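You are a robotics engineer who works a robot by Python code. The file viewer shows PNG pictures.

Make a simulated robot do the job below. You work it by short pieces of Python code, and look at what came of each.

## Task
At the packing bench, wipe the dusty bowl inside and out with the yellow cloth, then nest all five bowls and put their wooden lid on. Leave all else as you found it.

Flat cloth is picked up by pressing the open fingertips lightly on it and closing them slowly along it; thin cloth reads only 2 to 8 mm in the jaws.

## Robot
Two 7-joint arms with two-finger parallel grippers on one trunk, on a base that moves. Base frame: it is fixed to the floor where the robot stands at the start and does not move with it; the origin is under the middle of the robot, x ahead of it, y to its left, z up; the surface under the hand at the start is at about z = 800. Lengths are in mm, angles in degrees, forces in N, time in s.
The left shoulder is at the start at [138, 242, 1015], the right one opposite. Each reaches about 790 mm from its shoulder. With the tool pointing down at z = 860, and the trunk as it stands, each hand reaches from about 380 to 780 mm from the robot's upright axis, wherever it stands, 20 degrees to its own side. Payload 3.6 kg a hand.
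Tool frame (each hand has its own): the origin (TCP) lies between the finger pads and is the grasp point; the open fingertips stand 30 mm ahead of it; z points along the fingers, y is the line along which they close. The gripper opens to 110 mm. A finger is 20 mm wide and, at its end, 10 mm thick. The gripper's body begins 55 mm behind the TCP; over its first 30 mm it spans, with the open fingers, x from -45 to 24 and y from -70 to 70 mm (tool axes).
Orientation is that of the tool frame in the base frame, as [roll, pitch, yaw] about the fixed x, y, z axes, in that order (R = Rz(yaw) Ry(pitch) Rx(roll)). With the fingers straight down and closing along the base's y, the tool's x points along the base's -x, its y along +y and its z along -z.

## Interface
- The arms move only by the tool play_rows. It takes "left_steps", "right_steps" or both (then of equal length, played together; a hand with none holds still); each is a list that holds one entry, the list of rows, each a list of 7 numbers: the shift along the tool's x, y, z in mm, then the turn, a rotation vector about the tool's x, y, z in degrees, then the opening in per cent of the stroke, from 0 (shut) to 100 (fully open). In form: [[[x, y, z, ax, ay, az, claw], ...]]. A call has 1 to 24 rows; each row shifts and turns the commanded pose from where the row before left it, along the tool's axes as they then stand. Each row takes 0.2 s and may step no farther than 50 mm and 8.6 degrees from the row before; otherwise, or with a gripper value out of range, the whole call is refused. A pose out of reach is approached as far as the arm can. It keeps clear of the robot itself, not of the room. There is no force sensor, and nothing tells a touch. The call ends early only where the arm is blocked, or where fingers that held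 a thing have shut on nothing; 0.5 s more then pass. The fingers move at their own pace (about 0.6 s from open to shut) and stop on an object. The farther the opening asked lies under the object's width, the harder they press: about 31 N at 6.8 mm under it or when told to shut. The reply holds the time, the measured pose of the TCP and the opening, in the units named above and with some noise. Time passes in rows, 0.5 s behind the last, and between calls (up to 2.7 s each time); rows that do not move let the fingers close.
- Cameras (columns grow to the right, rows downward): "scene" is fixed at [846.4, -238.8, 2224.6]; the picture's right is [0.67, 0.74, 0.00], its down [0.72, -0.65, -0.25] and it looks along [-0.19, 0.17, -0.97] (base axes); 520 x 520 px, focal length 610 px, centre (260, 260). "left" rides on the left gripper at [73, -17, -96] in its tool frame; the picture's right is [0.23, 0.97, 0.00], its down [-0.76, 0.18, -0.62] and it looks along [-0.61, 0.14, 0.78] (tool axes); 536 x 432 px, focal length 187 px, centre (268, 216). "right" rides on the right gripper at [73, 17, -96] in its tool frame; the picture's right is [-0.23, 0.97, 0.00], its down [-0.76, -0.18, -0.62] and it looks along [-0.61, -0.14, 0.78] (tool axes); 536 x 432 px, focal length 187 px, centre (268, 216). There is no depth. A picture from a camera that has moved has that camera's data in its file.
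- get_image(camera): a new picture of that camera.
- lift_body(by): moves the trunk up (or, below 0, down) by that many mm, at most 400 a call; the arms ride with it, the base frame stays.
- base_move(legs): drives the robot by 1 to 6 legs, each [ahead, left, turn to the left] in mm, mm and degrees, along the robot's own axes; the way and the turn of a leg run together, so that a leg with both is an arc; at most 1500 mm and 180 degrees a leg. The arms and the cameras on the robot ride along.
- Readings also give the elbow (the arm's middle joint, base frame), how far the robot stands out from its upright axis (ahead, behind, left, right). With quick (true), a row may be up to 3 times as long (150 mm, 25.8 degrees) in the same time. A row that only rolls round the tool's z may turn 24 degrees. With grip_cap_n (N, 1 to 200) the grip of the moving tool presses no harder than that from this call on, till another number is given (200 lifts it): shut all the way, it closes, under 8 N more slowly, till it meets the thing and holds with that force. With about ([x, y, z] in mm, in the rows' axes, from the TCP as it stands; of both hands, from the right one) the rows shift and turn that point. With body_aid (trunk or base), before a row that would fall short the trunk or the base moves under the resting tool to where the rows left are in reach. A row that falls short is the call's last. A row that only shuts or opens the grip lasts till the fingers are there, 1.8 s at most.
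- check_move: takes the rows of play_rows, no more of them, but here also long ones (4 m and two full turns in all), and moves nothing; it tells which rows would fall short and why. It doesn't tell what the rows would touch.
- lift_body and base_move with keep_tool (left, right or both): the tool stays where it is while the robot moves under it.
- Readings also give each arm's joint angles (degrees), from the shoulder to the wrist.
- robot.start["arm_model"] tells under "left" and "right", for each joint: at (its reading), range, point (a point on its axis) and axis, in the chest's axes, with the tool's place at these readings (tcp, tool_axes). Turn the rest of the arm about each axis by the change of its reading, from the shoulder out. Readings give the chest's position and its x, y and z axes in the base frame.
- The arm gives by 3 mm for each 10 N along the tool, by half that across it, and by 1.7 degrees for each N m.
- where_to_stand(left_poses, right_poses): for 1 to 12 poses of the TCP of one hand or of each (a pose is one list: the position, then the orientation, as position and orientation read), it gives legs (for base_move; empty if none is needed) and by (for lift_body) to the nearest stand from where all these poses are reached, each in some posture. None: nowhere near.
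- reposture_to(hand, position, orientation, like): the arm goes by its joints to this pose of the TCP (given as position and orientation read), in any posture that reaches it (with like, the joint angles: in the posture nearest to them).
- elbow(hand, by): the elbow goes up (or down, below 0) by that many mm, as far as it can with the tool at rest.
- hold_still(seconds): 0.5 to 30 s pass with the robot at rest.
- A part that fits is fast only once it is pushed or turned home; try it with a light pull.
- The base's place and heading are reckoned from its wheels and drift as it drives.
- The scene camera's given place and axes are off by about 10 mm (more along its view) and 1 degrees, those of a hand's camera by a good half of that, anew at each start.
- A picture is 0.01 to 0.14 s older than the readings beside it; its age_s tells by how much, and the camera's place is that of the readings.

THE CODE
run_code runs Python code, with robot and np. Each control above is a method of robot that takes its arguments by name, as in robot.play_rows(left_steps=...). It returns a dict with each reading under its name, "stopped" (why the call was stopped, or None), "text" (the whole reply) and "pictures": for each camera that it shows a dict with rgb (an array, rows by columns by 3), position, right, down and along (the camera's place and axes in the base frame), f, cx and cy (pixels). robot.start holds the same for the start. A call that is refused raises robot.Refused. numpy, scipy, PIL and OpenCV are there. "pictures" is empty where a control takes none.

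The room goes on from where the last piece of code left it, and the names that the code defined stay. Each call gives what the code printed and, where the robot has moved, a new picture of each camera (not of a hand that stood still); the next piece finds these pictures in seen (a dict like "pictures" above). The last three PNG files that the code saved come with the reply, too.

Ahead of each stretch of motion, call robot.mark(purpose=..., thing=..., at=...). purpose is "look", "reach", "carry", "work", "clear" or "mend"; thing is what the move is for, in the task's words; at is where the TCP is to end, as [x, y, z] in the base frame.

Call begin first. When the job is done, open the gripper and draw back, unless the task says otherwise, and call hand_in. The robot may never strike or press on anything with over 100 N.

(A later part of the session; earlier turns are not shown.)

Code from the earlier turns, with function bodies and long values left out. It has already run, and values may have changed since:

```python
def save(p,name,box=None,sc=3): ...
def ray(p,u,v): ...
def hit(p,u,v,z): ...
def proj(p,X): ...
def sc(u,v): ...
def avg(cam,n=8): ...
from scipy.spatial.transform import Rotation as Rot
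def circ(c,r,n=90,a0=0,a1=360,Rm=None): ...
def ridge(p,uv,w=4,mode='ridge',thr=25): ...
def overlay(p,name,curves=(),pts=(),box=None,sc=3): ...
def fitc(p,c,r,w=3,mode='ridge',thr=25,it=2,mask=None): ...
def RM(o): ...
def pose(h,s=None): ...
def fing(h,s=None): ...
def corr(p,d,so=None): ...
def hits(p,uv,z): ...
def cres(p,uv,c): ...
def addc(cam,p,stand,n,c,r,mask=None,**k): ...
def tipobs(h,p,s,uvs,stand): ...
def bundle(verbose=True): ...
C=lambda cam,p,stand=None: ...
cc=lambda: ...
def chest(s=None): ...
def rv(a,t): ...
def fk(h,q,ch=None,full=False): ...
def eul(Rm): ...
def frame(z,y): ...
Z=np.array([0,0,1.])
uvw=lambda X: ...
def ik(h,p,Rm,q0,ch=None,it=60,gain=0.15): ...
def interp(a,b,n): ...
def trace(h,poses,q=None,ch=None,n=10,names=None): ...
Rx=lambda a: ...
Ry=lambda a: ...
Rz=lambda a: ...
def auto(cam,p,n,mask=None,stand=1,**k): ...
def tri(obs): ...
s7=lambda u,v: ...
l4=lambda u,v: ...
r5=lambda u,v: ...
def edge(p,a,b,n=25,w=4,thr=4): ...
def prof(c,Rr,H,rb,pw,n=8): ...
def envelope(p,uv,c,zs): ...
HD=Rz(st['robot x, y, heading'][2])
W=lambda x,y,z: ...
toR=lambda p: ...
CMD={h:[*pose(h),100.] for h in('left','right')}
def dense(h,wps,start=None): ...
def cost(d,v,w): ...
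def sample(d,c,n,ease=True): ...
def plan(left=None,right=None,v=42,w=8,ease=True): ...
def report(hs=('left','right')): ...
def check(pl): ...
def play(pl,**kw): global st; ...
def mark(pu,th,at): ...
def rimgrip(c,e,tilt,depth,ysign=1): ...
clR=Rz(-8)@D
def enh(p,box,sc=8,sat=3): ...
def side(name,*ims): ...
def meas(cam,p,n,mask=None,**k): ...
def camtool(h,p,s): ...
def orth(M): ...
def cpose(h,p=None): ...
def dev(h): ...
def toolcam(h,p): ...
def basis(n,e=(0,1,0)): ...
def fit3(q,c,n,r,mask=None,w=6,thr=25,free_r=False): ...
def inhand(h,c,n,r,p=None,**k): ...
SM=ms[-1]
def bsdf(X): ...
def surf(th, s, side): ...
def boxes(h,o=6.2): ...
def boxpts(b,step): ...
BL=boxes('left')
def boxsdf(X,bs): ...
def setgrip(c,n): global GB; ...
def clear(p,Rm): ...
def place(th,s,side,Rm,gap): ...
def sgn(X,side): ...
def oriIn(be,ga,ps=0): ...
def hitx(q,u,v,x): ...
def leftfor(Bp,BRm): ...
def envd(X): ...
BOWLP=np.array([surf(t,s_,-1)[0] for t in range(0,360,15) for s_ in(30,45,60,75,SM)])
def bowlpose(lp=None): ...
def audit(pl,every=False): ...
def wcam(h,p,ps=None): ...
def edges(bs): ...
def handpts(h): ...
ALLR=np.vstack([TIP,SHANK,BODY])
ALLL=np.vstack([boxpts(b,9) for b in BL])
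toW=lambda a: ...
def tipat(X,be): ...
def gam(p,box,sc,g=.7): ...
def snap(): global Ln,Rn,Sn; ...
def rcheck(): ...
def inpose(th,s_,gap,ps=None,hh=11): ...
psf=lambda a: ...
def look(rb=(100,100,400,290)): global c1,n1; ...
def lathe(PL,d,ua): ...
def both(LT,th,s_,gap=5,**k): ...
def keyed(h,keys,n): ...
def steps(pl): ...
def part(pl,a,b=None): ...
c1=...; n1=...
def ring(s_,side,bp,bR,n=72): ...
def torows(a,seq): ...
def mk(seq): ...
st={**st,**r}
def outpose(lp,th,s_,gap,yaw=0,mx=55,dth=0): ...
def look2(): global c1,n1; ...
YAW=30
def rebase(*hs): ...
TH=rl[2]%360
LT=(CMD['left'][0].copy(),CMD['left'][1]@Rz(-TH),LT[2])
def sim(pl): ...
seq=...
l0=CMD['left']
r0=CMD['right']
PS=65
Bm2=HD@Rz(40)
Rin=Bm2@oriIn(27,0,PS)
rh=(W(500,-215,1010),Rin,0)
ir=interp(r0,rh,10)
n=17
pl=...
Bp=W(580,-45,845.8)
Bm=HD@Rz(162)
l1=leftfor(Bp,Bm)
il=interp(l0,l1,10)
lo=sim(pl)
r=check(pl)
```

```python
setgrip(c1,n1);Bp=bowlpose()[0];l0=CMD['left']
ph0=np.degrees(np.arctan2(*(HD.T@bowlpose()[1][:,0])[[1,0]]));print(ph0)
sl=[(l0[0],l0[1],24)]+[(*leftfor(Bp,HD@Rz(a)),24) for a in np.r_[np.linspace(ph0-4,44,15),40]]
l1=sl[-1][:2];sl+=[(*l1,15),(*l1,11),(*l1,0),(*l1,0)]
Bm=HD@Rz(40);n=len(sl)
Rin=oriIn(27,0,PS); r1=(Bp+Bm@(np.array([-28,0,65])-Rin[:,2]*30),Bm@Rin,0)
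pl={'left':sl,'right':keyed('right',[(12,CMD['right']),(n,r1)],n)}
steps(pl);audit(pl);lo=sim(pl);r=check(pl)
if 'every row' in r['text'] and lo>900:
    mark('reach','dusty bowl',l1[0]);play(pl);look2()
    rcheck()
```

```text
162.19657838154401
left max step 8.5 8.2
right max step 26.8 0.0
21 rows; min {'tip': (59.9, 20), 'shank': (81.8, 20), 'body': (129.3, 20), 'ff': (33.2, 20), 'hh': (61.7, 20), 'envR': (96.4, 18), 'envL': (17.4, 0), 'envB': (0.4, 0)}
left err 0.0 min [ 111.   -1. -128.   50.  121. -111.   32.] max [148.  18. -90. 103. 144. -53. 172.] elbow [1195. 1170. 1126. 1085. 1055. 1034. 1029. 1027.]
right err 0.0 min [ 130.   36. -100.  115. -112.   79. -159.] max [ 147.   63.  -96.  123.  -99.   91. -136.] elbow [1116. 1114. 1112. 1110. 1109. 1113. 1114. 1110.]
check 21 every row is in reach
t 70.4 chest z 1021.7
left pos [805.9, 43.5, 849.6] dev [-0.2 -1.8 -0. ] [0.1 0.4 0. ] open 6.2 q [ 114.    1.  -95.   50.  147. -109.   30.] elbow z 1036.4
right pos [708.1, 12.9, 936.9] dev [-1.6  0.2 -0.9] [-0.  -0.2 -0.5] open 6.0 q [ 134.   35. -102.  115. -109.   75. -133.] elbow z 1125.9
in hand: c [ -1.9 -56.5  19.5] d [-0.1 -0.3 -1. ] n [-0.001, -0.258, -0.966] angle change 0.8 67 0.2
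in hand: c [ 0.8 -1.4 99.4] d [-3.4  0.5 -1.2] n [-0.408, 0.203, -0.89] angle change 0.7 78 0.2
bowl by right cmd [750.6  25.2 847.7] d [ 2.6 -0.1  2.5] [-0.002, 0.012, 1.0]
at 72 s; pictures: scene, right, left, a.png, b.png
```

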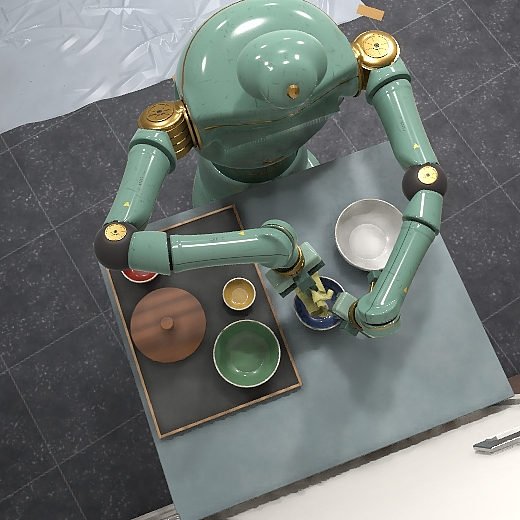

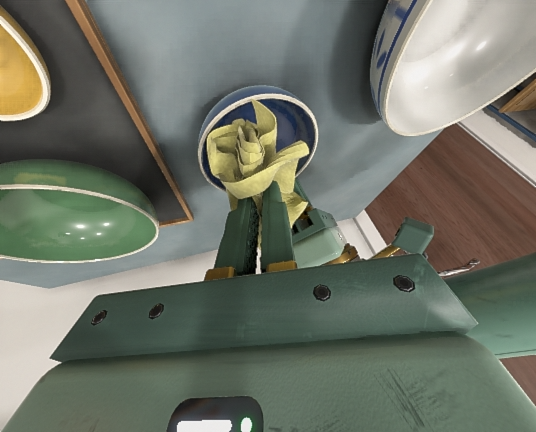

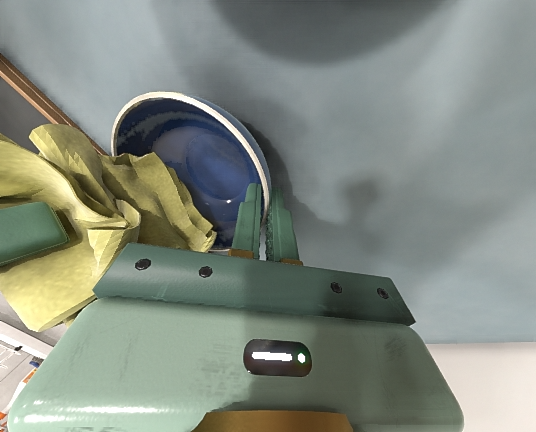

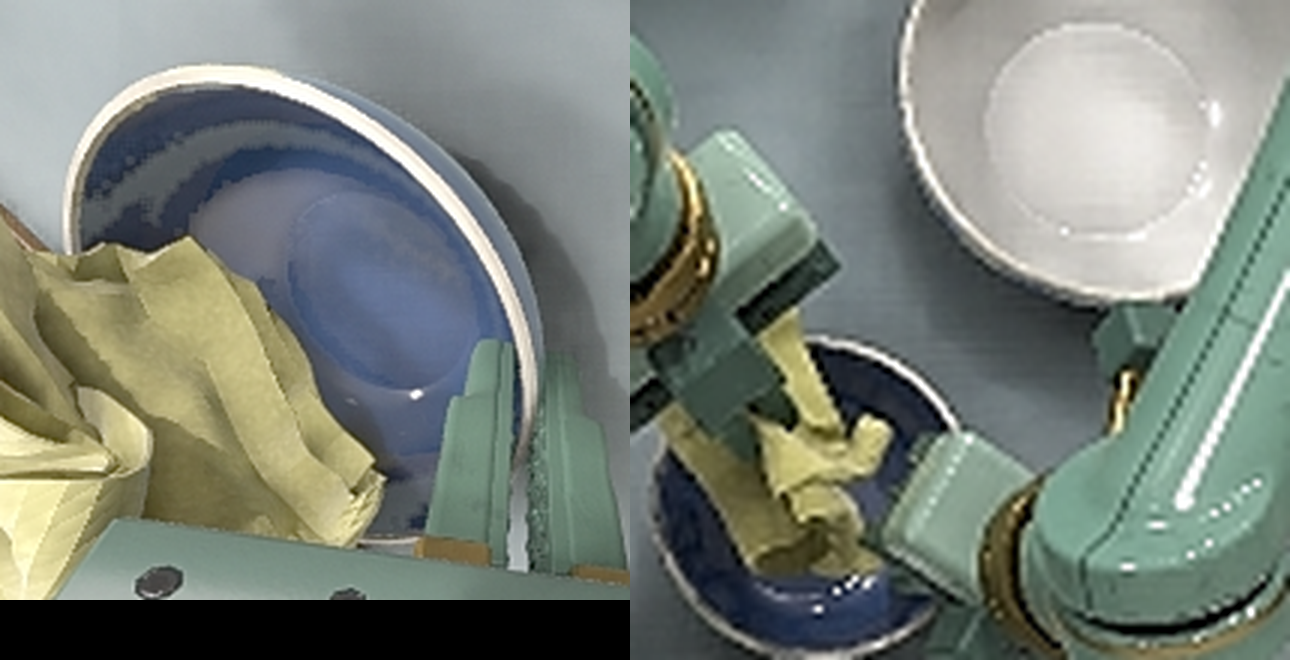

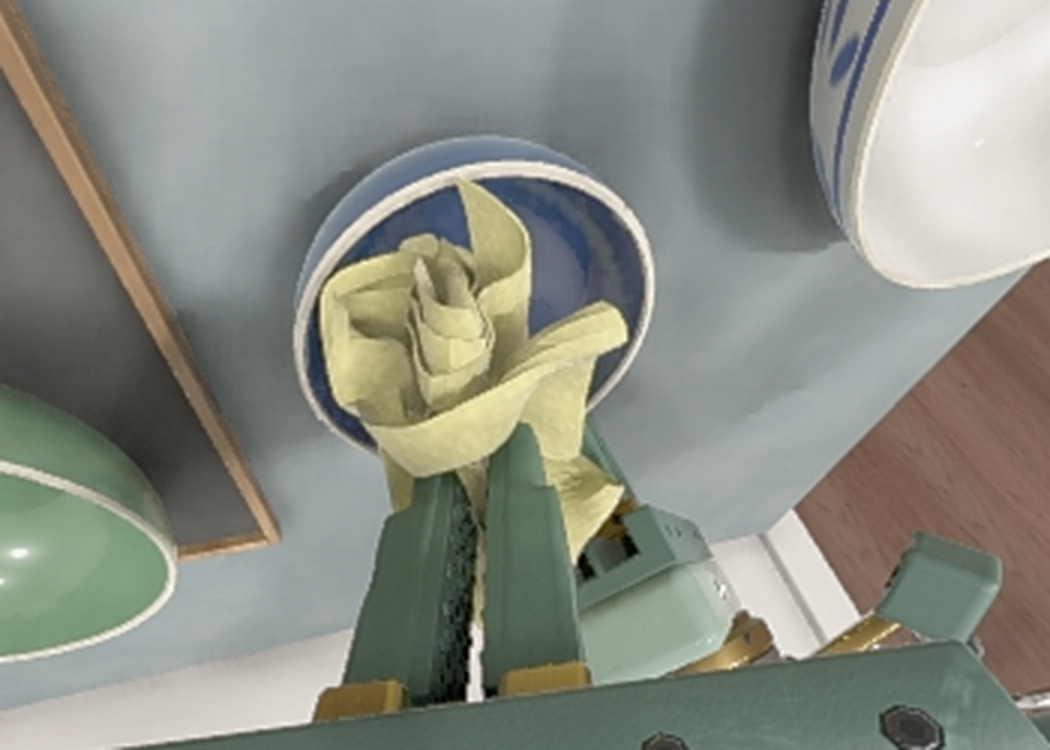

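```python
setgrip(c1,n1);Bp=np.array([750.6,26,846.8]);OFF=Bp-bowlpose()[0];print(OFF)
def audit(pl,every=False):
    n=len(next(iter(pl.values())));out=[]
    for i in range(n):
        l=pl['left'][i] if 'left' in pl else CMD['left']; r=pl['right'][i] if 'right' in pl else CMD['right']
        bp,bR=bowlpose(l); c_=clear(bR.T@(r[0]-bp-OFF),bR.T@r[1])
        c_['envR']=envd(ALLR@r[1].T+r[0]);c_['envL']=envd(ALLL@l[1].T+l[0]);c_['envB']=envd(BOWLP@bR.T+bp);out.append(c_)
        if every: print(i,{k:round(v,1) for k,v in c_.items()})
    m={k:round(float(min(o[k] for o in out)),1) for k in out[0]};print(n,'rows; min',m);return m
wp=[tipat([-22,3,5],24)]+[inpose(a,60,3.5) for a in range(180,59,-15)]+[inpose(a,75,3.5) for a in range(62,213,15)]
pl=plan(right=[toW(a) for a in wp],v=18,w=7)
m=audit(pl);lo=sim(pl);r=check(pl)
if 'every row' in r['text'] and lo>920 and min(m['hh'],m['envR'],m['ff'])>5:
    mark('work','inside of the dusty bowl',pl['right'][-1][0]);play(pl);look();rcheck()
```

```text
[2.5 0.7 0.6]
21 rows; min {'tip': 3.4, 'shank': 6.5, 'body': 11.4, 'ff': 18.5, 'hh': 15.7, 'envR': 20.4, 'envL': 17.6, 'envB': 1.2}
right err 0.0 min [ 114.   23. -113.  101. -128.   49. -146.] max [ 134.   37. -100.  116.  -97.   83. -121.] elbow [1121. 1100. 1092. 1053. 1042. 1082. 1121. 1128.]
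check 21 every row is in reach
t 76.7 chest z 1023.5
left pos [805.9, 44.0, 849.6] dev [-0.2 -1.3  0. ] [ 0.3  0.4 -0. ] open 6.2 q [ 113.    1.  -95.   49.  147. -109.   30.] elbow z 1038.3
right pos [719.7, -2.1, 870.3] dev [-1.  -1.3 -1.7] [-0.1  0.3 -0.4] open 6.0 q [ 134.   24. -113.  104. -107.   82. -140.] elbow z 1126.0
in hand: c [ -1.6 -56.6  20.1] d [ 0.3 -0.2  0.6] n [-0.001, -0.255, -0.967] angle change 0.2 74 0.17
in hand: c [-20.   32.5  26.6] d [ 0.5  1.3 -1.7] n [-0.214, -0.03, -0.976] angle change 0.5 71 0.15
bowl by right cmd [749.9  27.5 848.3] d [-0.7  1.5  1.5] [-0.008, 0.005, 1.0]
at 77 s; pictures: scene, right, a.png, b.png
```

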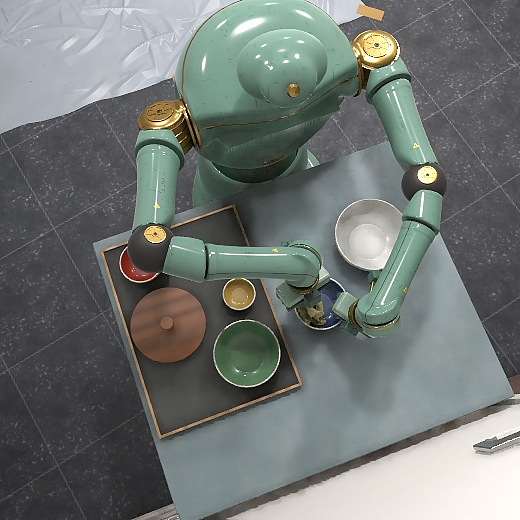

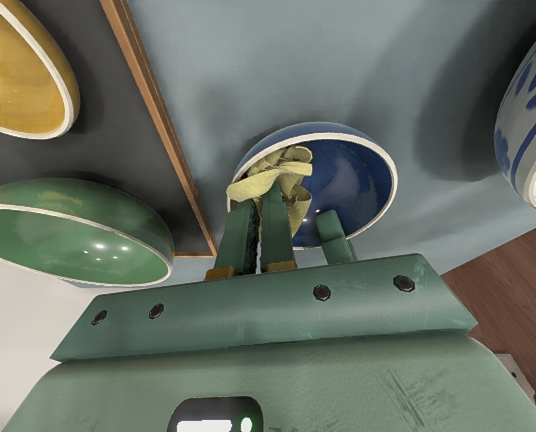

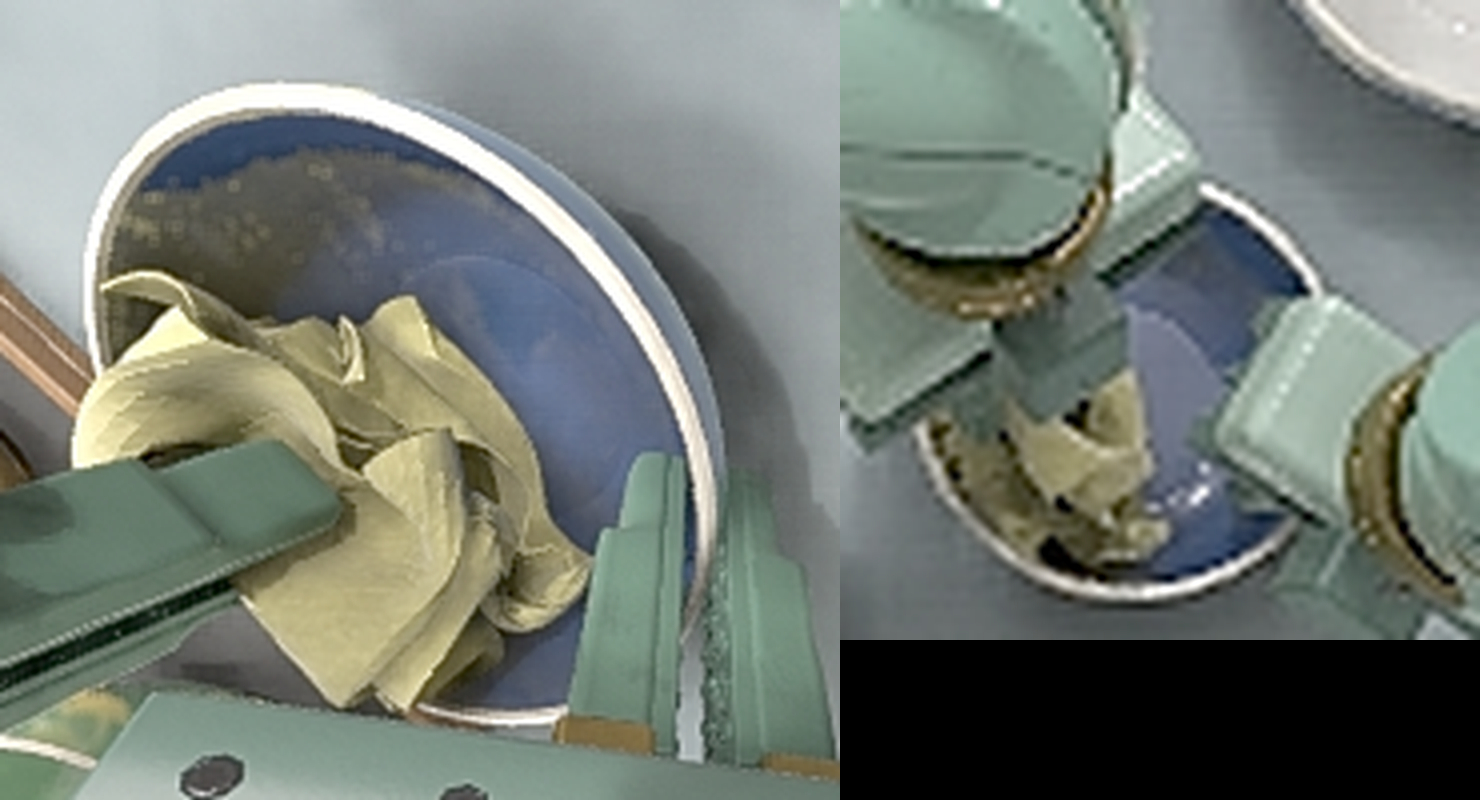

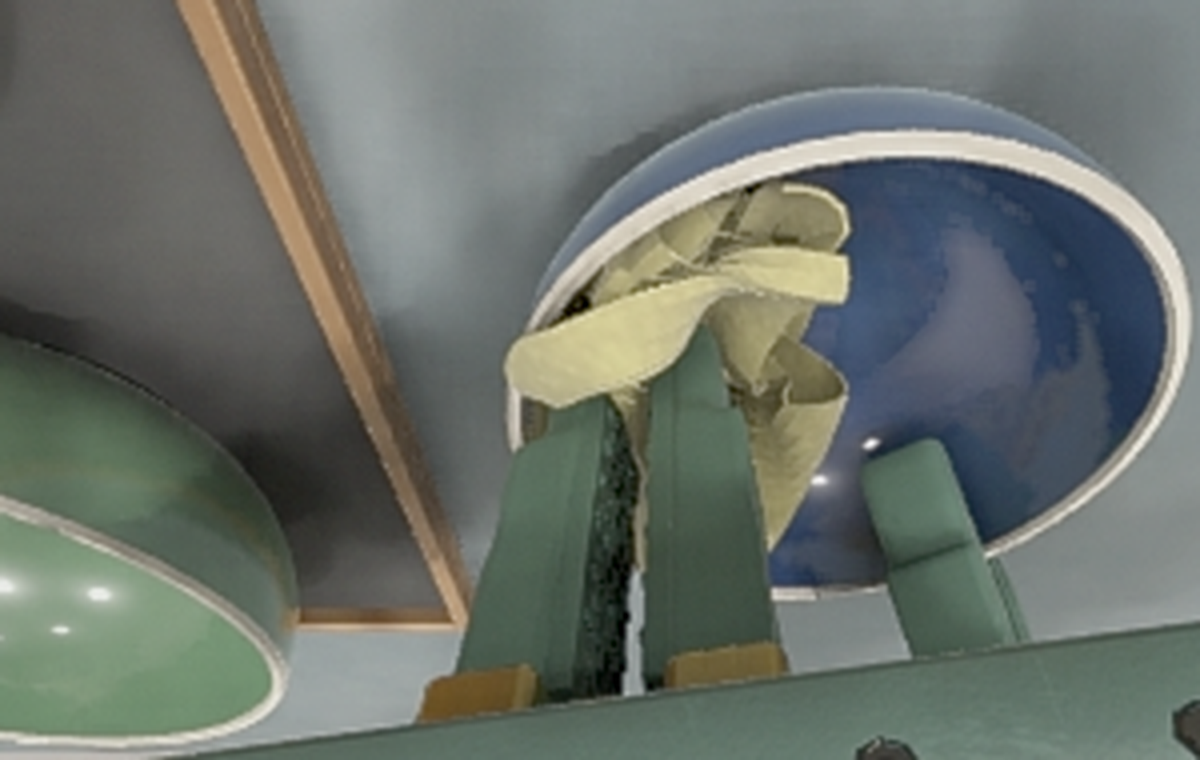

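```python
OFF=np.array([1.5,1.0,1.5])
LT=lathe((570,25,1010),(0.08,-1,-0.3),25); YAW=30
lp,rp=both(LT,165,50,50,mx=42,yaw=YAW)
l0=CMD['left'];r0=CMD['right']
il=interp(l0,lp,10);ir=interp(r0,rp,10)
print(toR(rp[0]),Rot.from_matrix(l0[1].T@lp[1]).magnitude()*57.3,Rot.from_matrix(r0[1].T@rp[1]).magnitude()*57.3)
n=14
pl={'left':keyed('left',[(3,l0),(5,(l0[0]+Z*30,l0[1])),(9,(l0[0]*.5+lp[0]*.5+Z*30,il[3][1])),(n,lp)],n),
    'right':keyed('right',[(1,(r0[0]+Z*25+Bm[:,0]*3,r0[1])),(3,(r0[0]+Z*100-HD[:,1]*12,ir[0][1])),(7,(W(520,-125,1050),ir[4][1])),(13,rp)],n)}
steps(pl);m=audit(pl);lo=sim(pl);r=check(pl)
```

```text
[ 537.9 -139.7 1098.8] 73.97640683739812 83.70737752000552
left max step 23.9 8.9
right max step 38.5 8.4
14 rows; min {'tip': 17.9, 'shank': 43.7, 'body': 93.7, 'ff': 35.2, 'hh': 19.0, 'envR': 63.9, 'envL': 17.6, 'envB': 1.2}
left err 0.0 min [  97.    1.  -95.   49.  136. -114.   31.] max [115.  41. -65. 102. 151. -52.  55.] elbow [1036. 1038. 1052. 1033.  990.  975.]
right err 0.0 min [ 114.   23. -111.  100. -105.   51. -150.] max [ 140.   63.  -72.  110.  -50.   89. -137.] elbow [1140. 1151. 1111. 1077. 1040. 1040.]
check 14 every row is in reach
at 77 s; pictures: scene
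```

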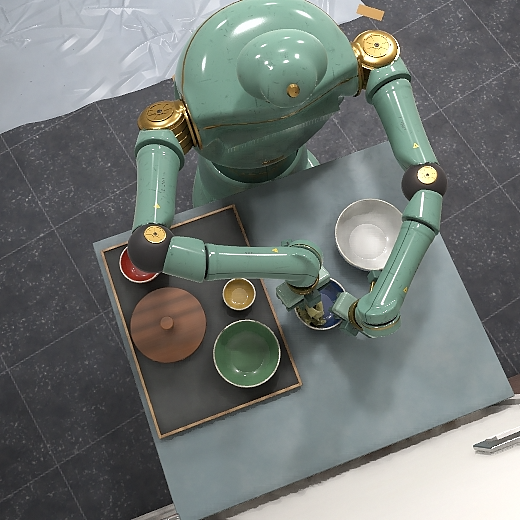

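```python
pl['left']=keyed('left',[(2,l0),(4,(l0[0]+Z*28,l0[1])),(8,(l0[0]*.55+lp[0]*.45+Z*30,il[3][1])),(n,lp)],n)
steps(pl);m=audit(pl);lo=sim(pl);r=check(pl)
if 'every row' in r['text'] and lo>920 and min(m['hh'],m['envR'],m['ff'])>5:
    mark('carry','dusty bowl',lp[0]);play(pl);look2()
    Ra,Sa=Rn,Sn
    bp,bR=bowlpose()
    overlay(wcam('right',Rn),'c.png',[ring(s_,-1,bp+OFF,bR) for s_ in(33,70,SM)]+[edges(BL[:2])@CMD['left'][1].T+CMD['left'][0]+OFF],[],(170,40,380,240),5)
```

```text
left max step 21.8 7.4
right max step 38.5 8.4
14 rows; min {'tip': 17.9, 'shank': 43.7, 'body': 93.7, 'ff': 35.2, 'hh': 19.0, 'envR': 63.9, 'envL': 17.6, 'envB': 1.2}
left err 0.0 min [  97.    1.  -95.   50.  136. -113.   31.] max [115.  41. -65. 102. 151. -52.  55.] elbow [1036. 1047. 1048. 1023.  987.  975.]
right err 0.0 min [ 114.   23. -111.  100. -105.   51. -150.] max [ 140.   63.  -72.  110.  -50.   89. -137.] elbow [1140. 1151. 1111. 1077. 1040. 1040.]
check 14 every row is in reach
t 80.4 chest z 1021.2
left pos [767.1, 94.1, 1009.9] dev [ 2.9 -0.4 -0.2] [ 0.3 -0.1  0.1] open 6.2 q [100.  41. -68. 102. 139. -50.  54.] elbow z 987.3
right pos [674.5, -49.5, 1099.5] dev [ 0.2 -1.1 -0.1] [-0.2  0.2 -0.3] open 6.0 q [ 118.   64.  -76.  110.  -48.   51. -137.] elbow z 1046.0
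in hand: c [ -1.2 -56.4  19.1] d [ 0.7  0.1 -0.4] n [-0.001, -0.271, -0.962] angle change 0.8 64 0.21
at 82 s; pictures: scene, right, left, a.png, b.png, c.png
```

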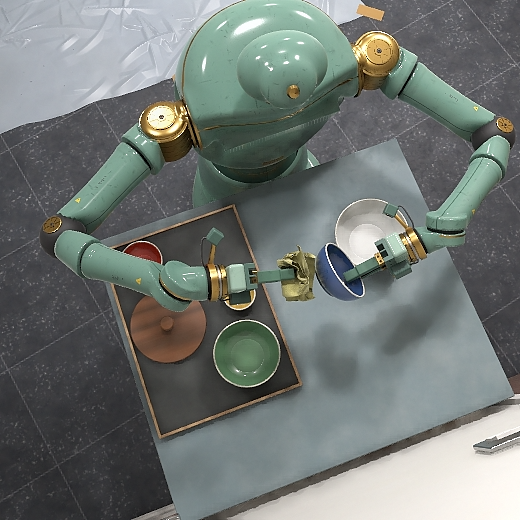

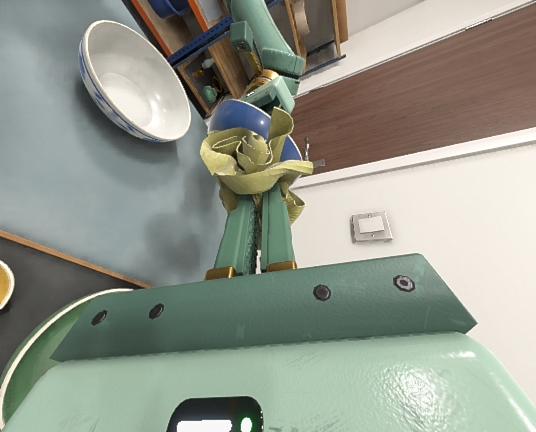

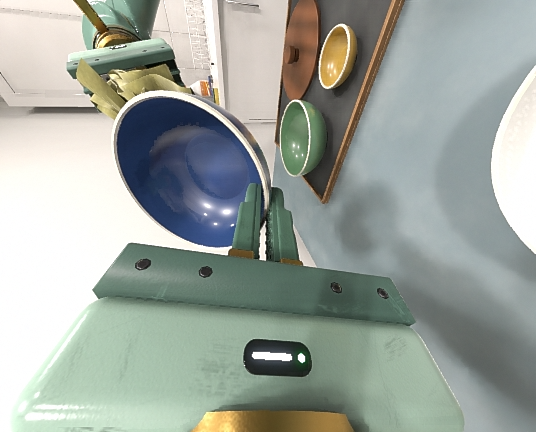

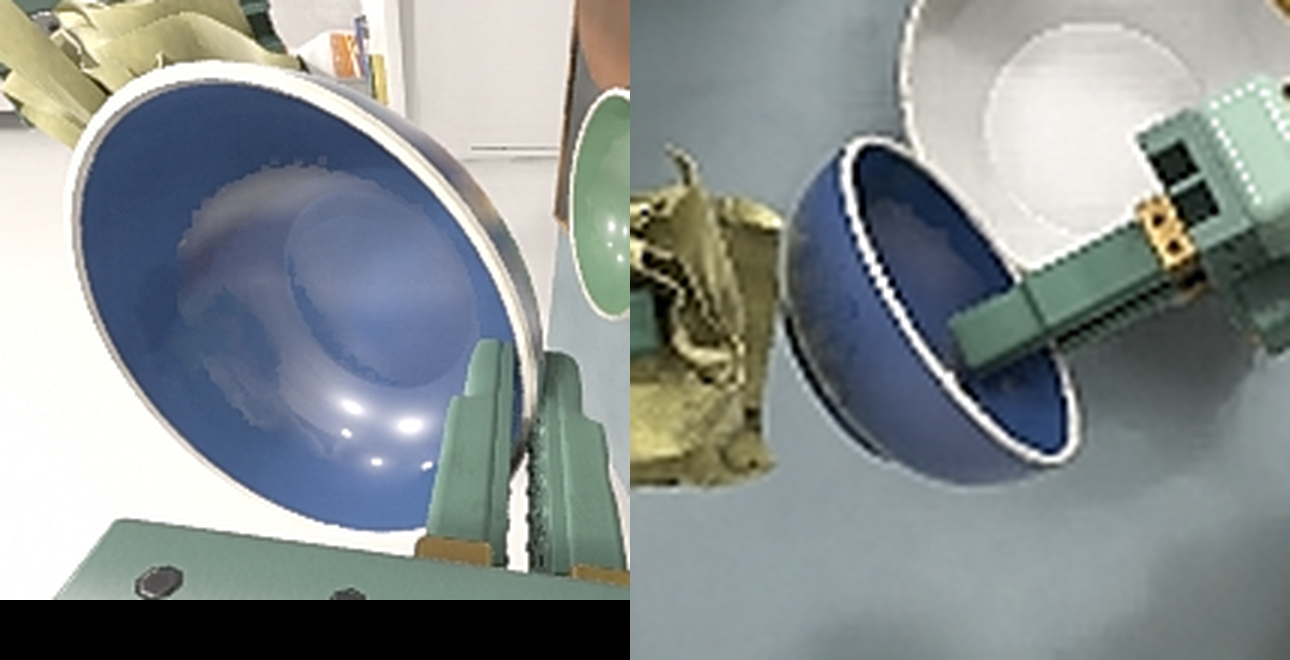

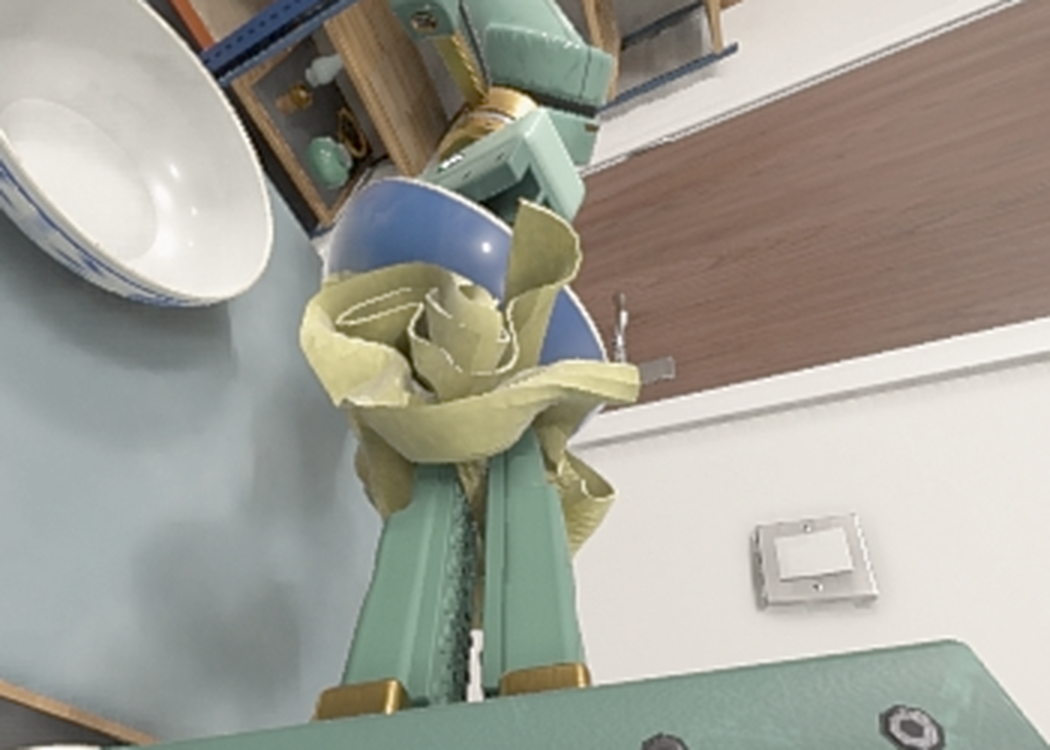

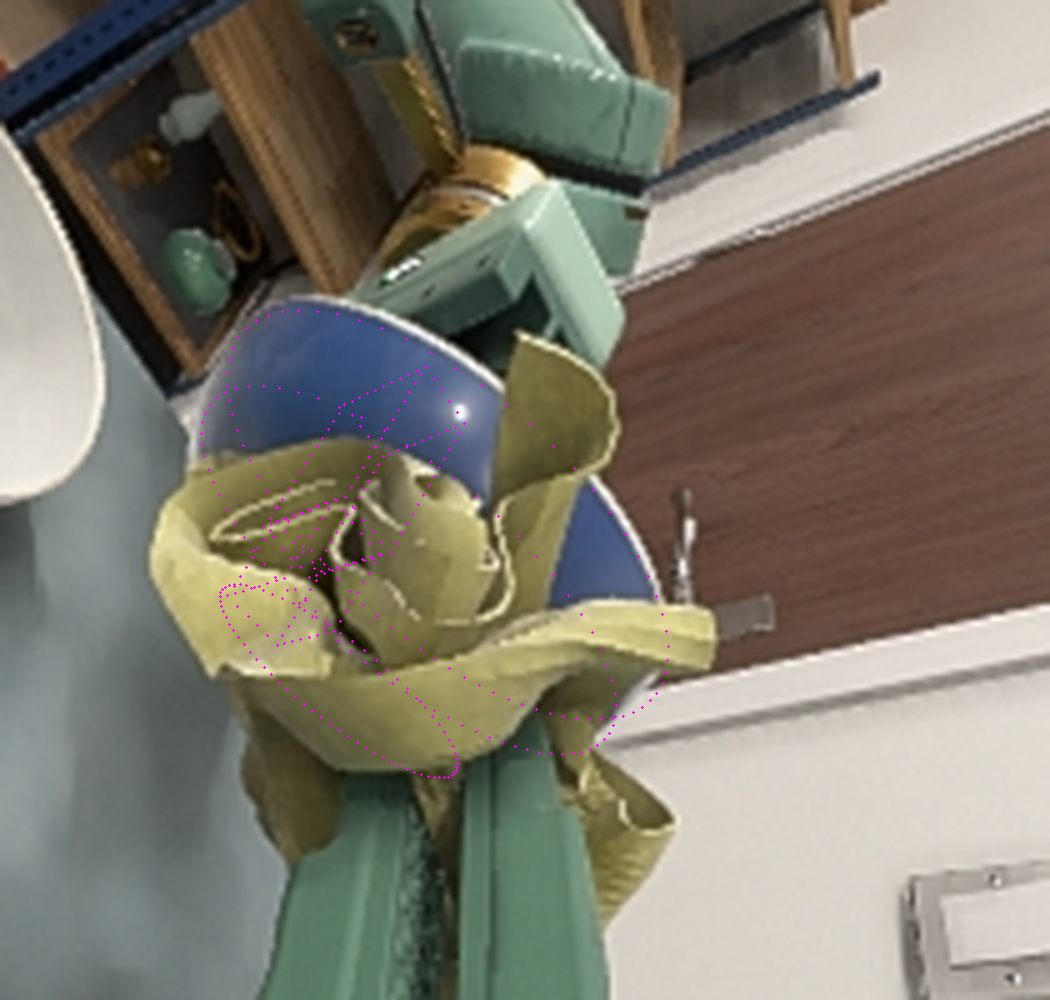

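```python
setgrip(c1,n1);OFF=np.array([2.0,1.5,0.8])
seq=[both(LT,165,50,g,mx=42,yaw=YAW) for g in(28,13)]
seq+=[both(LT,th,50,7,mx=40,yaw=YAW) for th in np.linspace(160,84,8)]
seq+=[both(LT,82,s_,7,mx=mx,yaw=YAW) for s_,mx in[(58,33),(66,26)]]
seq+=[both(LT,th,71,7,mx=20,yaw=YAW) for th in np.linspace(87,163,8)]
seq+=[both(LT,166,68,g,mx=mx,yaw=YAW) for g,mx in((25,21),(50,22),(65,22))]
pl=mk(seq);steps(pl);m=audit(pl);lo=sim(pl);r=check(pl)
if 'every row' in r['text'] and lo>920 and min(m['hh'],m['envR'],m['ff'])>5:
    mark('work','outside of the dusty bowl',pl['right'][-1][0]);play(pl);look2()
    def blueness(p,box):
        a=np.asarray(p['rgb'],float)[box[1]:box[3],box[0]:box[2]].reshape(-1,3);a=a[(a[:,2]>a[:,0]*1.25)&(a[:,2]>60)];return len(a),np.round(np.percentile(a[:,0]/a[:,2],[10,25,50]),3).tolist()
    print(blueness(Ra,(210,100,265,125)))
    side('c.png',gam(Sa,(305,230,375,310),9,1),gam(Sn,(305,230,375,310),9,1))
```

```text
left max step 0.0 10.9
right max step 25.1 7.5
23 rows; min {'tip': 7.0, 'shank': 35.9, 'body': 92.0, 'ff': 47.2, 'hh': 120.6, 'envR': 177.9, 'envL': 100.2, 'envB': 124.9}
left err 0.0 min [ 92.  38. -83. 102. 132. -57.  54.] max [111.  44. -57. 102. 151. -42. 125.] elbow [ 981.  989. 1007. 1025. 1017.  990.  965.  953.  953.]
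right err 0.0 min [ 116.   35. -103.   99.  -80.   35. -135.] max [149.  61. -77. 111. -48.  64. -88.] elbow [1043. 1059. 1086. 1117. 1185. 1159. 1135. 1118. 1117.]
check 23 every row is in reach
t 86.7 chest z 1020.9
left pos [764.9, 92.1, 1009.0] dev [ 0.8 -1.4 -0.7] [-0. -0. -0.] open 6.2 q [ 90.  37. -55. 102. 131. -58.  61.] elbow z 947.7
right pos [658.9, -32.4, 1144.1] dev [ 2.2 -2.6  0.6] [ 0.1  0.1 -0.1] open 6.0 q [ 145.   58.  -91.  109.  -63.   62. -118.] elbow z 1130.9
in hand: c [ -1.4 -56.4  19.1] d [-0.2  0.  -0. ] n [-0.003, -0.272, -0.962] angle change 0.2 67 0.21
(925, [0.443, 0.458, 0.528])
at 87 s; pictures: scene, right, a.png, b.png, c.png
```

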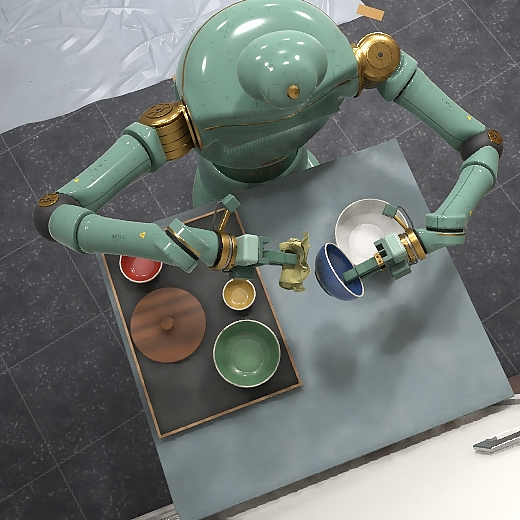

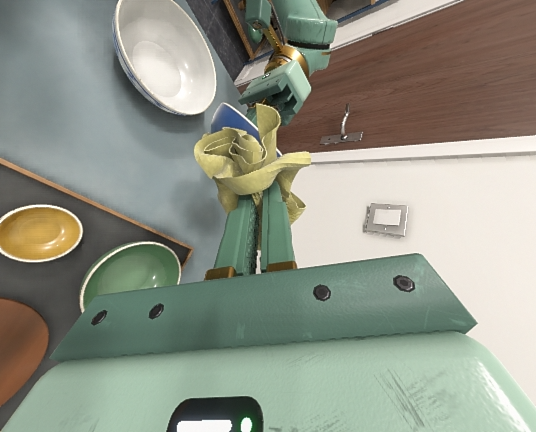

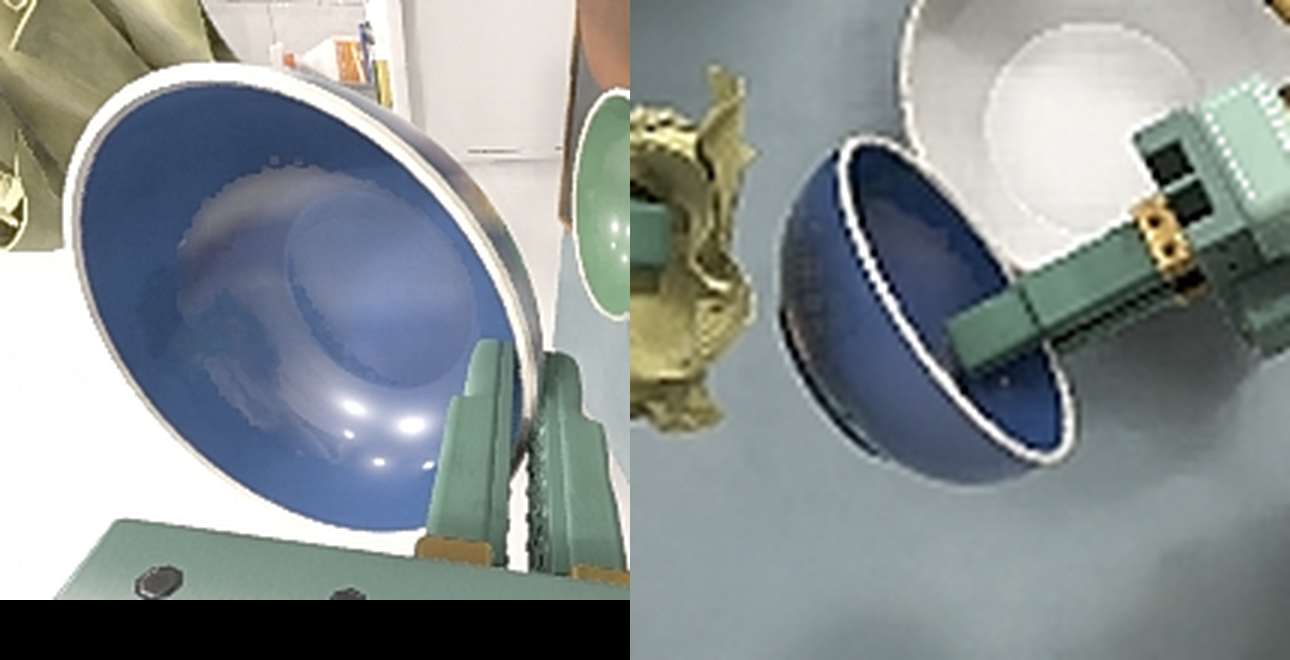

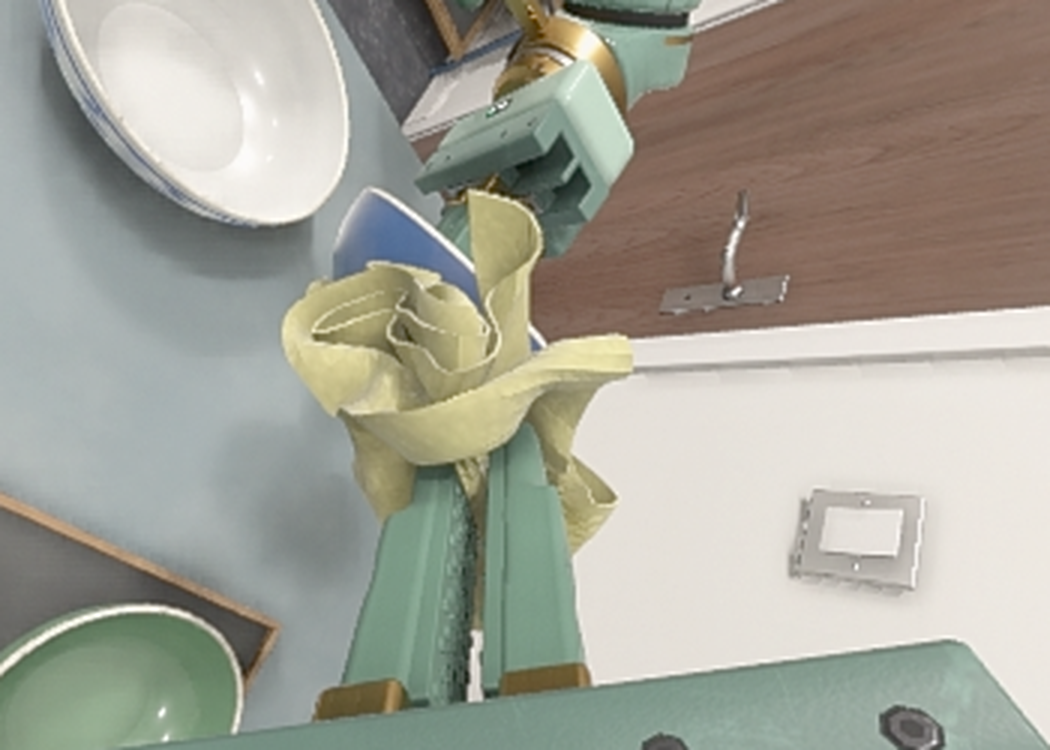

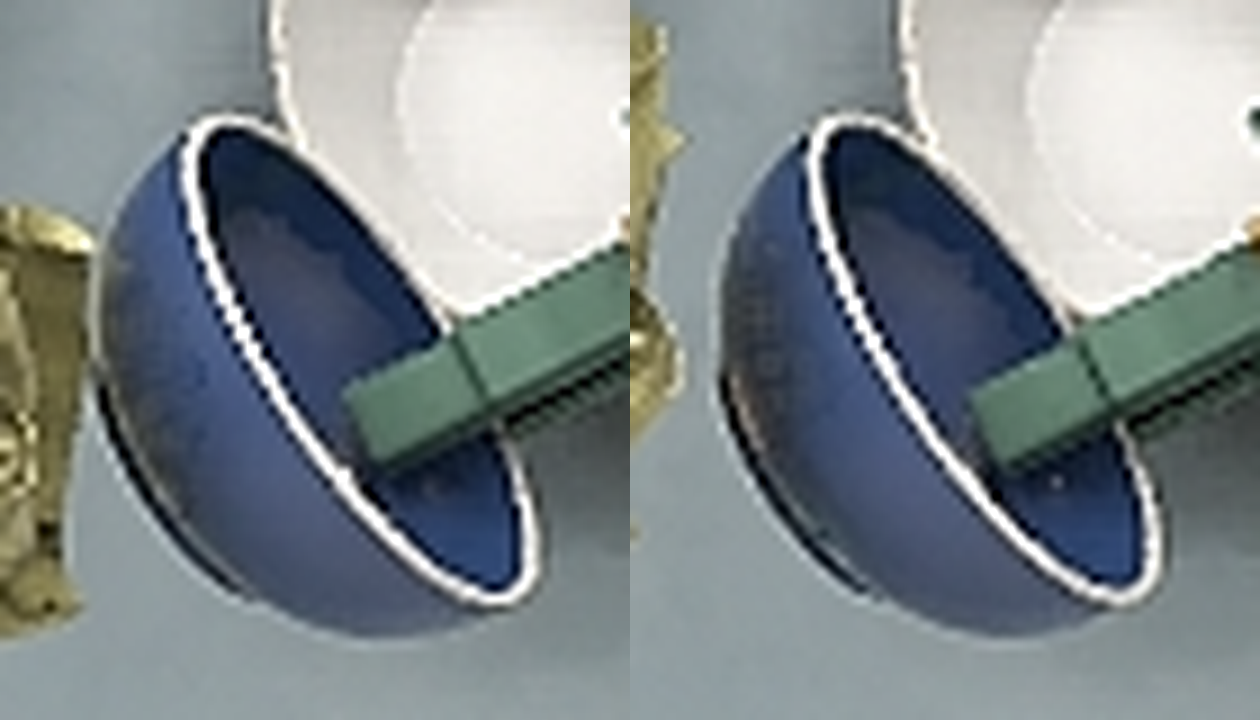

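```python
Sb=avg('scene',6)
def col(p,u,v,r=1): 
    a=np.asarray(p['rgb'],float)[int(v)-r:int(v)+r+1,int(u)-r:int(u)+r+1].reshape(-1,3).mean(0);return a.round().tolist(),round(a[0]/a[2],2)
for nm,(u,v) in [('out',(160,210)),('out',(180,300)),('out',(200,370)),('out',(250,440)),('out',(330,560)),('in',(480,530)),('in',(370,290)),('in',(310,370))]:
    print(nm,col(Sa,305+u/9,230+v/9),col(Sb,305+u/9,230+v/9))
print(blueness(Rn,(212,100,258,135)),blueness(Rn,(212,100,258,135)))
print('right out',col(Ra,170+320/5,40+370/5),col(Ra,170+360/5,40+400/5),col(Rn,100+385/3,40+240/3))
print('left in',col(Ln,90+150/3,70+200/3),col(Ln,90+300/3,70+480/3),col(Ln,90+400/3,70+290/3))
side('a.png',enh(Sb,(305,230,375,310),9,2),enh(Rn,(195,90,290,170),8,2))
```

```text
out ([68.0, 89.0, 130.0], np.float64(0.52)) ([59.0, 78.0, 113.0], np.float64(0.53))
out ([74.0, 92.0, 131.0], np.float64(0.56)) ([62.0, 78.0, 111.0], np.float64(0.56))
out ([60.0, 79.0, 118.0], np.float64(0.51)) ([60.0, 78.0, 112.0], np.float64(0.53))
out ([71.0, 88.0, 123.0], np.float64(0.58)) ([72.0, 88.0, 123.0], np.float64(0.59))
out ([74.0, 85.0, 109.0], np.float64(0.68)) ([74.0, 84.0, 109.0], np.float64(0.68))
in ([43.0, 64.0, 102.0], np.float64(0.42)) ([44.0, 66.0, 105.0], np.float64(0.42))
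in ([30.0, 48.0, 77.0], np.float64(0.4)) ([30.0, 46.0, 76.0], np.float64(0.39))
in ([58.0, 71.0, 104.0], np.float64(0.55)) ([58.0, 71.0, 104.0], np.float64(0.56))
(613, [0.444, 0.462, 0.555]) (613, [0.444, 0.462, 0.555])
right out ([50.0, 75.0, 115.0], np.float64(0.44)) ([51.0, 72.0, 110.0], np.float64(0.46)) ([53.0, 77.0, 119.0], np.float64(0.44))
left in ([27.0, 42.0, 72.0], np.float64(0.38)) ([55.0, 78.0, 128.0], np.float64(0.43)) ([98.0, 114.0, 159.0], np.float64(0.62))
at 87 s; pictures: a.png
```

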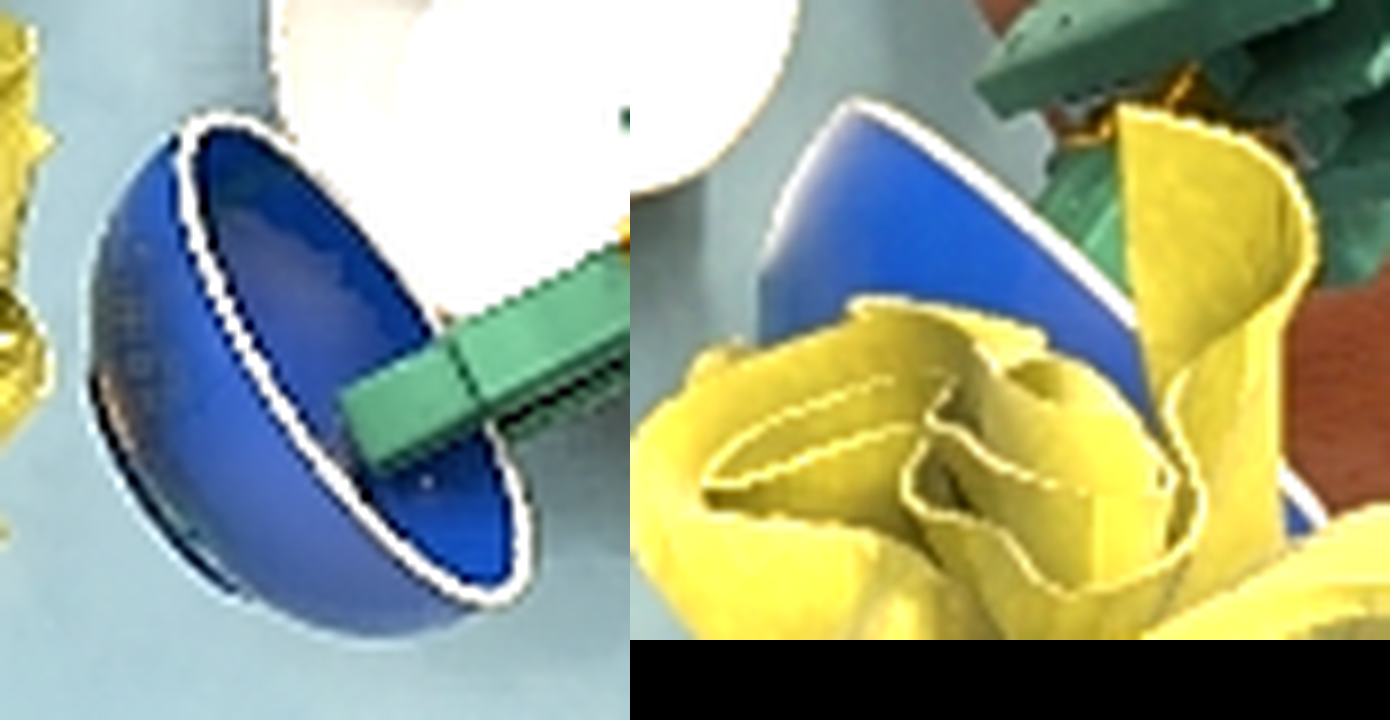

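```python
bp,bR=bowlpose();foot=ring(32,-1,bp+OFF,bR,16);fc=foot.mean(0)
r0=CMD['right'];yc=clR[:,1]
cp=np.array([561.,98,0]);hov=(cp+yc*38+Z*900,clR,0)
print(toR(r0[0]),toR(hov[0]),toR(fc),HD.T@-bR[:,2],Rot.from_matrix(r0[1].T@clR).magnitude()*57.3)
ir=interp(r0,hov,10)
for a in(3,4,5,6):
  for b in(1,2,3,4,5,6):
    for dy in(0,-50):
      p_=ir[a-1][0]+HD[:,1]*dy;q=wcam('right',Rn,(p_,ir[b-1][1]));uv=proj(q,foot);d=q['position']-fc
      print(a,b,dy,uv.min(0).round(),uv.max(0).round(),round(np.degrees(np.arccos(-bR[:,2]@d/np.linalg.norm(d)))),end=' | ')
    print()
```

```text
[ 518.5 -129.5 1143.8] [370.1  -9.1 900. ] [ 569.7  -45.  1035. ] [ 0.1 -0.8 -0.5] 69.47652513800315
3 1 0 [276. 201.] [311. 242.] 93 | 3 1 -50 [294. 170.] [327. 208.] 83 | 
3 2 0 [282. 203.] [312. 248.] 94 | 3 2 -50 [303. 174.] [333. 216.] 84 | 
3 3 0 [287. 206.] [313. 255.] 95 | 3 3 -50 [313. 179.] [338. 224.] 85 | 
3 4 0 [292. 209.] [313. 261.] 96 | 3 4 -50 [322. 185.] [342. 233.] 86 | 
3 5 0 [297. 212.] [312. 267.] 97 | 3 5 -50 [330. 191.] [345. 243.] 87 | 
3 6 0 [300. 217.] [311. 273.] 98 | 3 6 -50 [337. 199.] [347. 253.] 88 | 
4 1 0 [293. 220.] [330. 265.] 93 | 4 1 -50 [310. 187.] [346. 227.] 82 | 
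4 2 0 [297. 224.] [329. 273.] 94 | 4 2 -50 [318. 193.] [350. 237.] 83 | 
4 3 0 [300. 228.] [327. 282.] 95 | 4 3 -50 [325. 199.] [352. 247.] 84 | 
4 4 0 [302. 233.] [324. 290.] 96 | 4 4 -50 [332. 207.] [354. 258.] 85 | 
4 5 0 [304. 238.] [320. 298.] 97 | 4 5 -50 [338. 215.] [354. 270.] 86 | 
4 6 0 [304. 243.] [315. 305.] 98 | 4 6 -50 [343. 224.] [353. 281.] 87 | 
5 1 0 [311. 240.] [351. 289.] 92 | 5 1 -50 [327. 205.] [366. 246.] 82 | 
5 2 0 [313. 246.] [348. 300.] 93 | 5 2 -50 [333. 213.] [368. 259.] 83 | 
5 3 0 [313. 253.] [342. 312.] 94 | 5 3 -50 [338. 221.] [368. 273.] 84 | 
5 4 0 [313. 259.] [336. 322.] 95 | 5 4 -50 [343. 230.] [368. 286.] 85 | 
5 5 0 [312. 265.] [328. 332.] 97 | 5 5 -50 [346. 240.] [365. 300.] 86 | 
5 6 0 [309. 271.] [320. 341.] 98 | 5 6 -50 [348. 250.] [360. 314.] 87 | 
6 1 0 [330. 261.] [374. 314.] 92 | 6 1 -50 [345. 224.] [387. 269.] 82 | 
6 2 0 [330. 270.] [368. 330.] 93 | 6 2 -50 [349. 234.] [388. 285.] 83 | 
6 3 0 [328. 278.] [360. 344.] 94 | 6 3 -50 [352. 245.] [386. 301.] 84 | 
6 4 0 [325. 287.] [350. 358.] 95 | 6 4 -50 [354. 256.] [383. 318.] 85 | 
6 5 0 [320. 295.] [338. 371.] 96 | 6 5 -50 [355. 268.] [377. 335.] 86 | 
6 6 0 [314. 302.] [325. 382.] 97 | 6 6 -50 [354. 280.] [368. 351.] 87 |
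at 87 s; pictures: none, as the robot has not moved
```

```python
p_=W(490,-165,985);R_=ir[0][1]
q=wcam('right',Rn,(p_,R_));uv=proj(q,foot);d=q['position']-fc;print(uv.min(0),uv.max(0),np.degrees(np.arccos(-bR[:,2]@d/np.linalg.norm(d))))
for z in (985,1000):
 for b in(None,0):
  for y in(-165,-190):
    q=wcam('right',Rn,(W(495,y,z),r0[1] if b is None else ir[b][1]));uv=proj(q,foot);d=q['position']-fc;print(z,b,y,uv.min(0),uv.max(0),np.degrees(np.arccos(-bR[:,2]@d/np.linalg.norm(d))))
pl=plan(right=[(W(492,-180,990),R_,0)])
steps(pl);m=audit(pl);lo=sim(pl);r=check(pl)
if 'every row' in r['text'] and lo>930:
    mark('carry','yellow cloth',cp+Z*838);play(pl);snap();gam(Rn,(260,110,440,280),6).save('a.png')
```

```text
[368.2 145.8] [425.5 197.2] 64.70079218891723
985 None -165 [354.4 130.9] [413.8 178.4] 63.399807070467546
985 None -190 [358.9 111.9] [416.4 160.1] 59.929473627622166
985 0 -165 [368.1 141.4] [426.6 194. ] 64.08977136014201
985 0 -190 [374.9 123.3] [432.2 174.9] 60.5436588976933
1000 None -165 [339.8 133. ] [393.1 178.3] 65.85334288207109
1000 None -190 [344.8 114.9] [396.6 160.8] 62.285209882873396
1000 0 -165 [353.  141.9] [404.9 191.9] 66.58353592295644
1000 0 -190 [360.2 124.6] [411.2 173.9] 62.93820243264718
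right max step 36.0 1.5
6 rows; min {'tip': 60.3, 'shank': 86.5, 'body': 130.9, 'ff': 136.1, 'hh': 205.0, 'envR': 118.8, 'envL': 101.1, 'envB': 146.1}
right err 0.0 min [ 132.   59.  -97.  111.  -70.   57. -130.] max [ 144.   73.  -91.  125.  -64.   62. -119.] elbow [1118. 1071. 1056.]
check 6 every row is in reach
t 89.1 chest z 1021.3
left pos [764.8, 92.5, 1009.3] dev [ 0.6 -1.  -0.6] [-0. -0.  0.] open 6.2 q [ 90.  37. -55. 102. 131. -58.  61.] elbow z 947.1
right pos [615.8, -67.9, 991.0] dev [ 0.5 -1.1 -0.4] [-0.3 -0.  -0. ] open 6.0 q [ 136.   73. -101.  125.  -69.   56. -130.] elbow z 1062.8
at 90 s; pictures: scene, right, a.png
```

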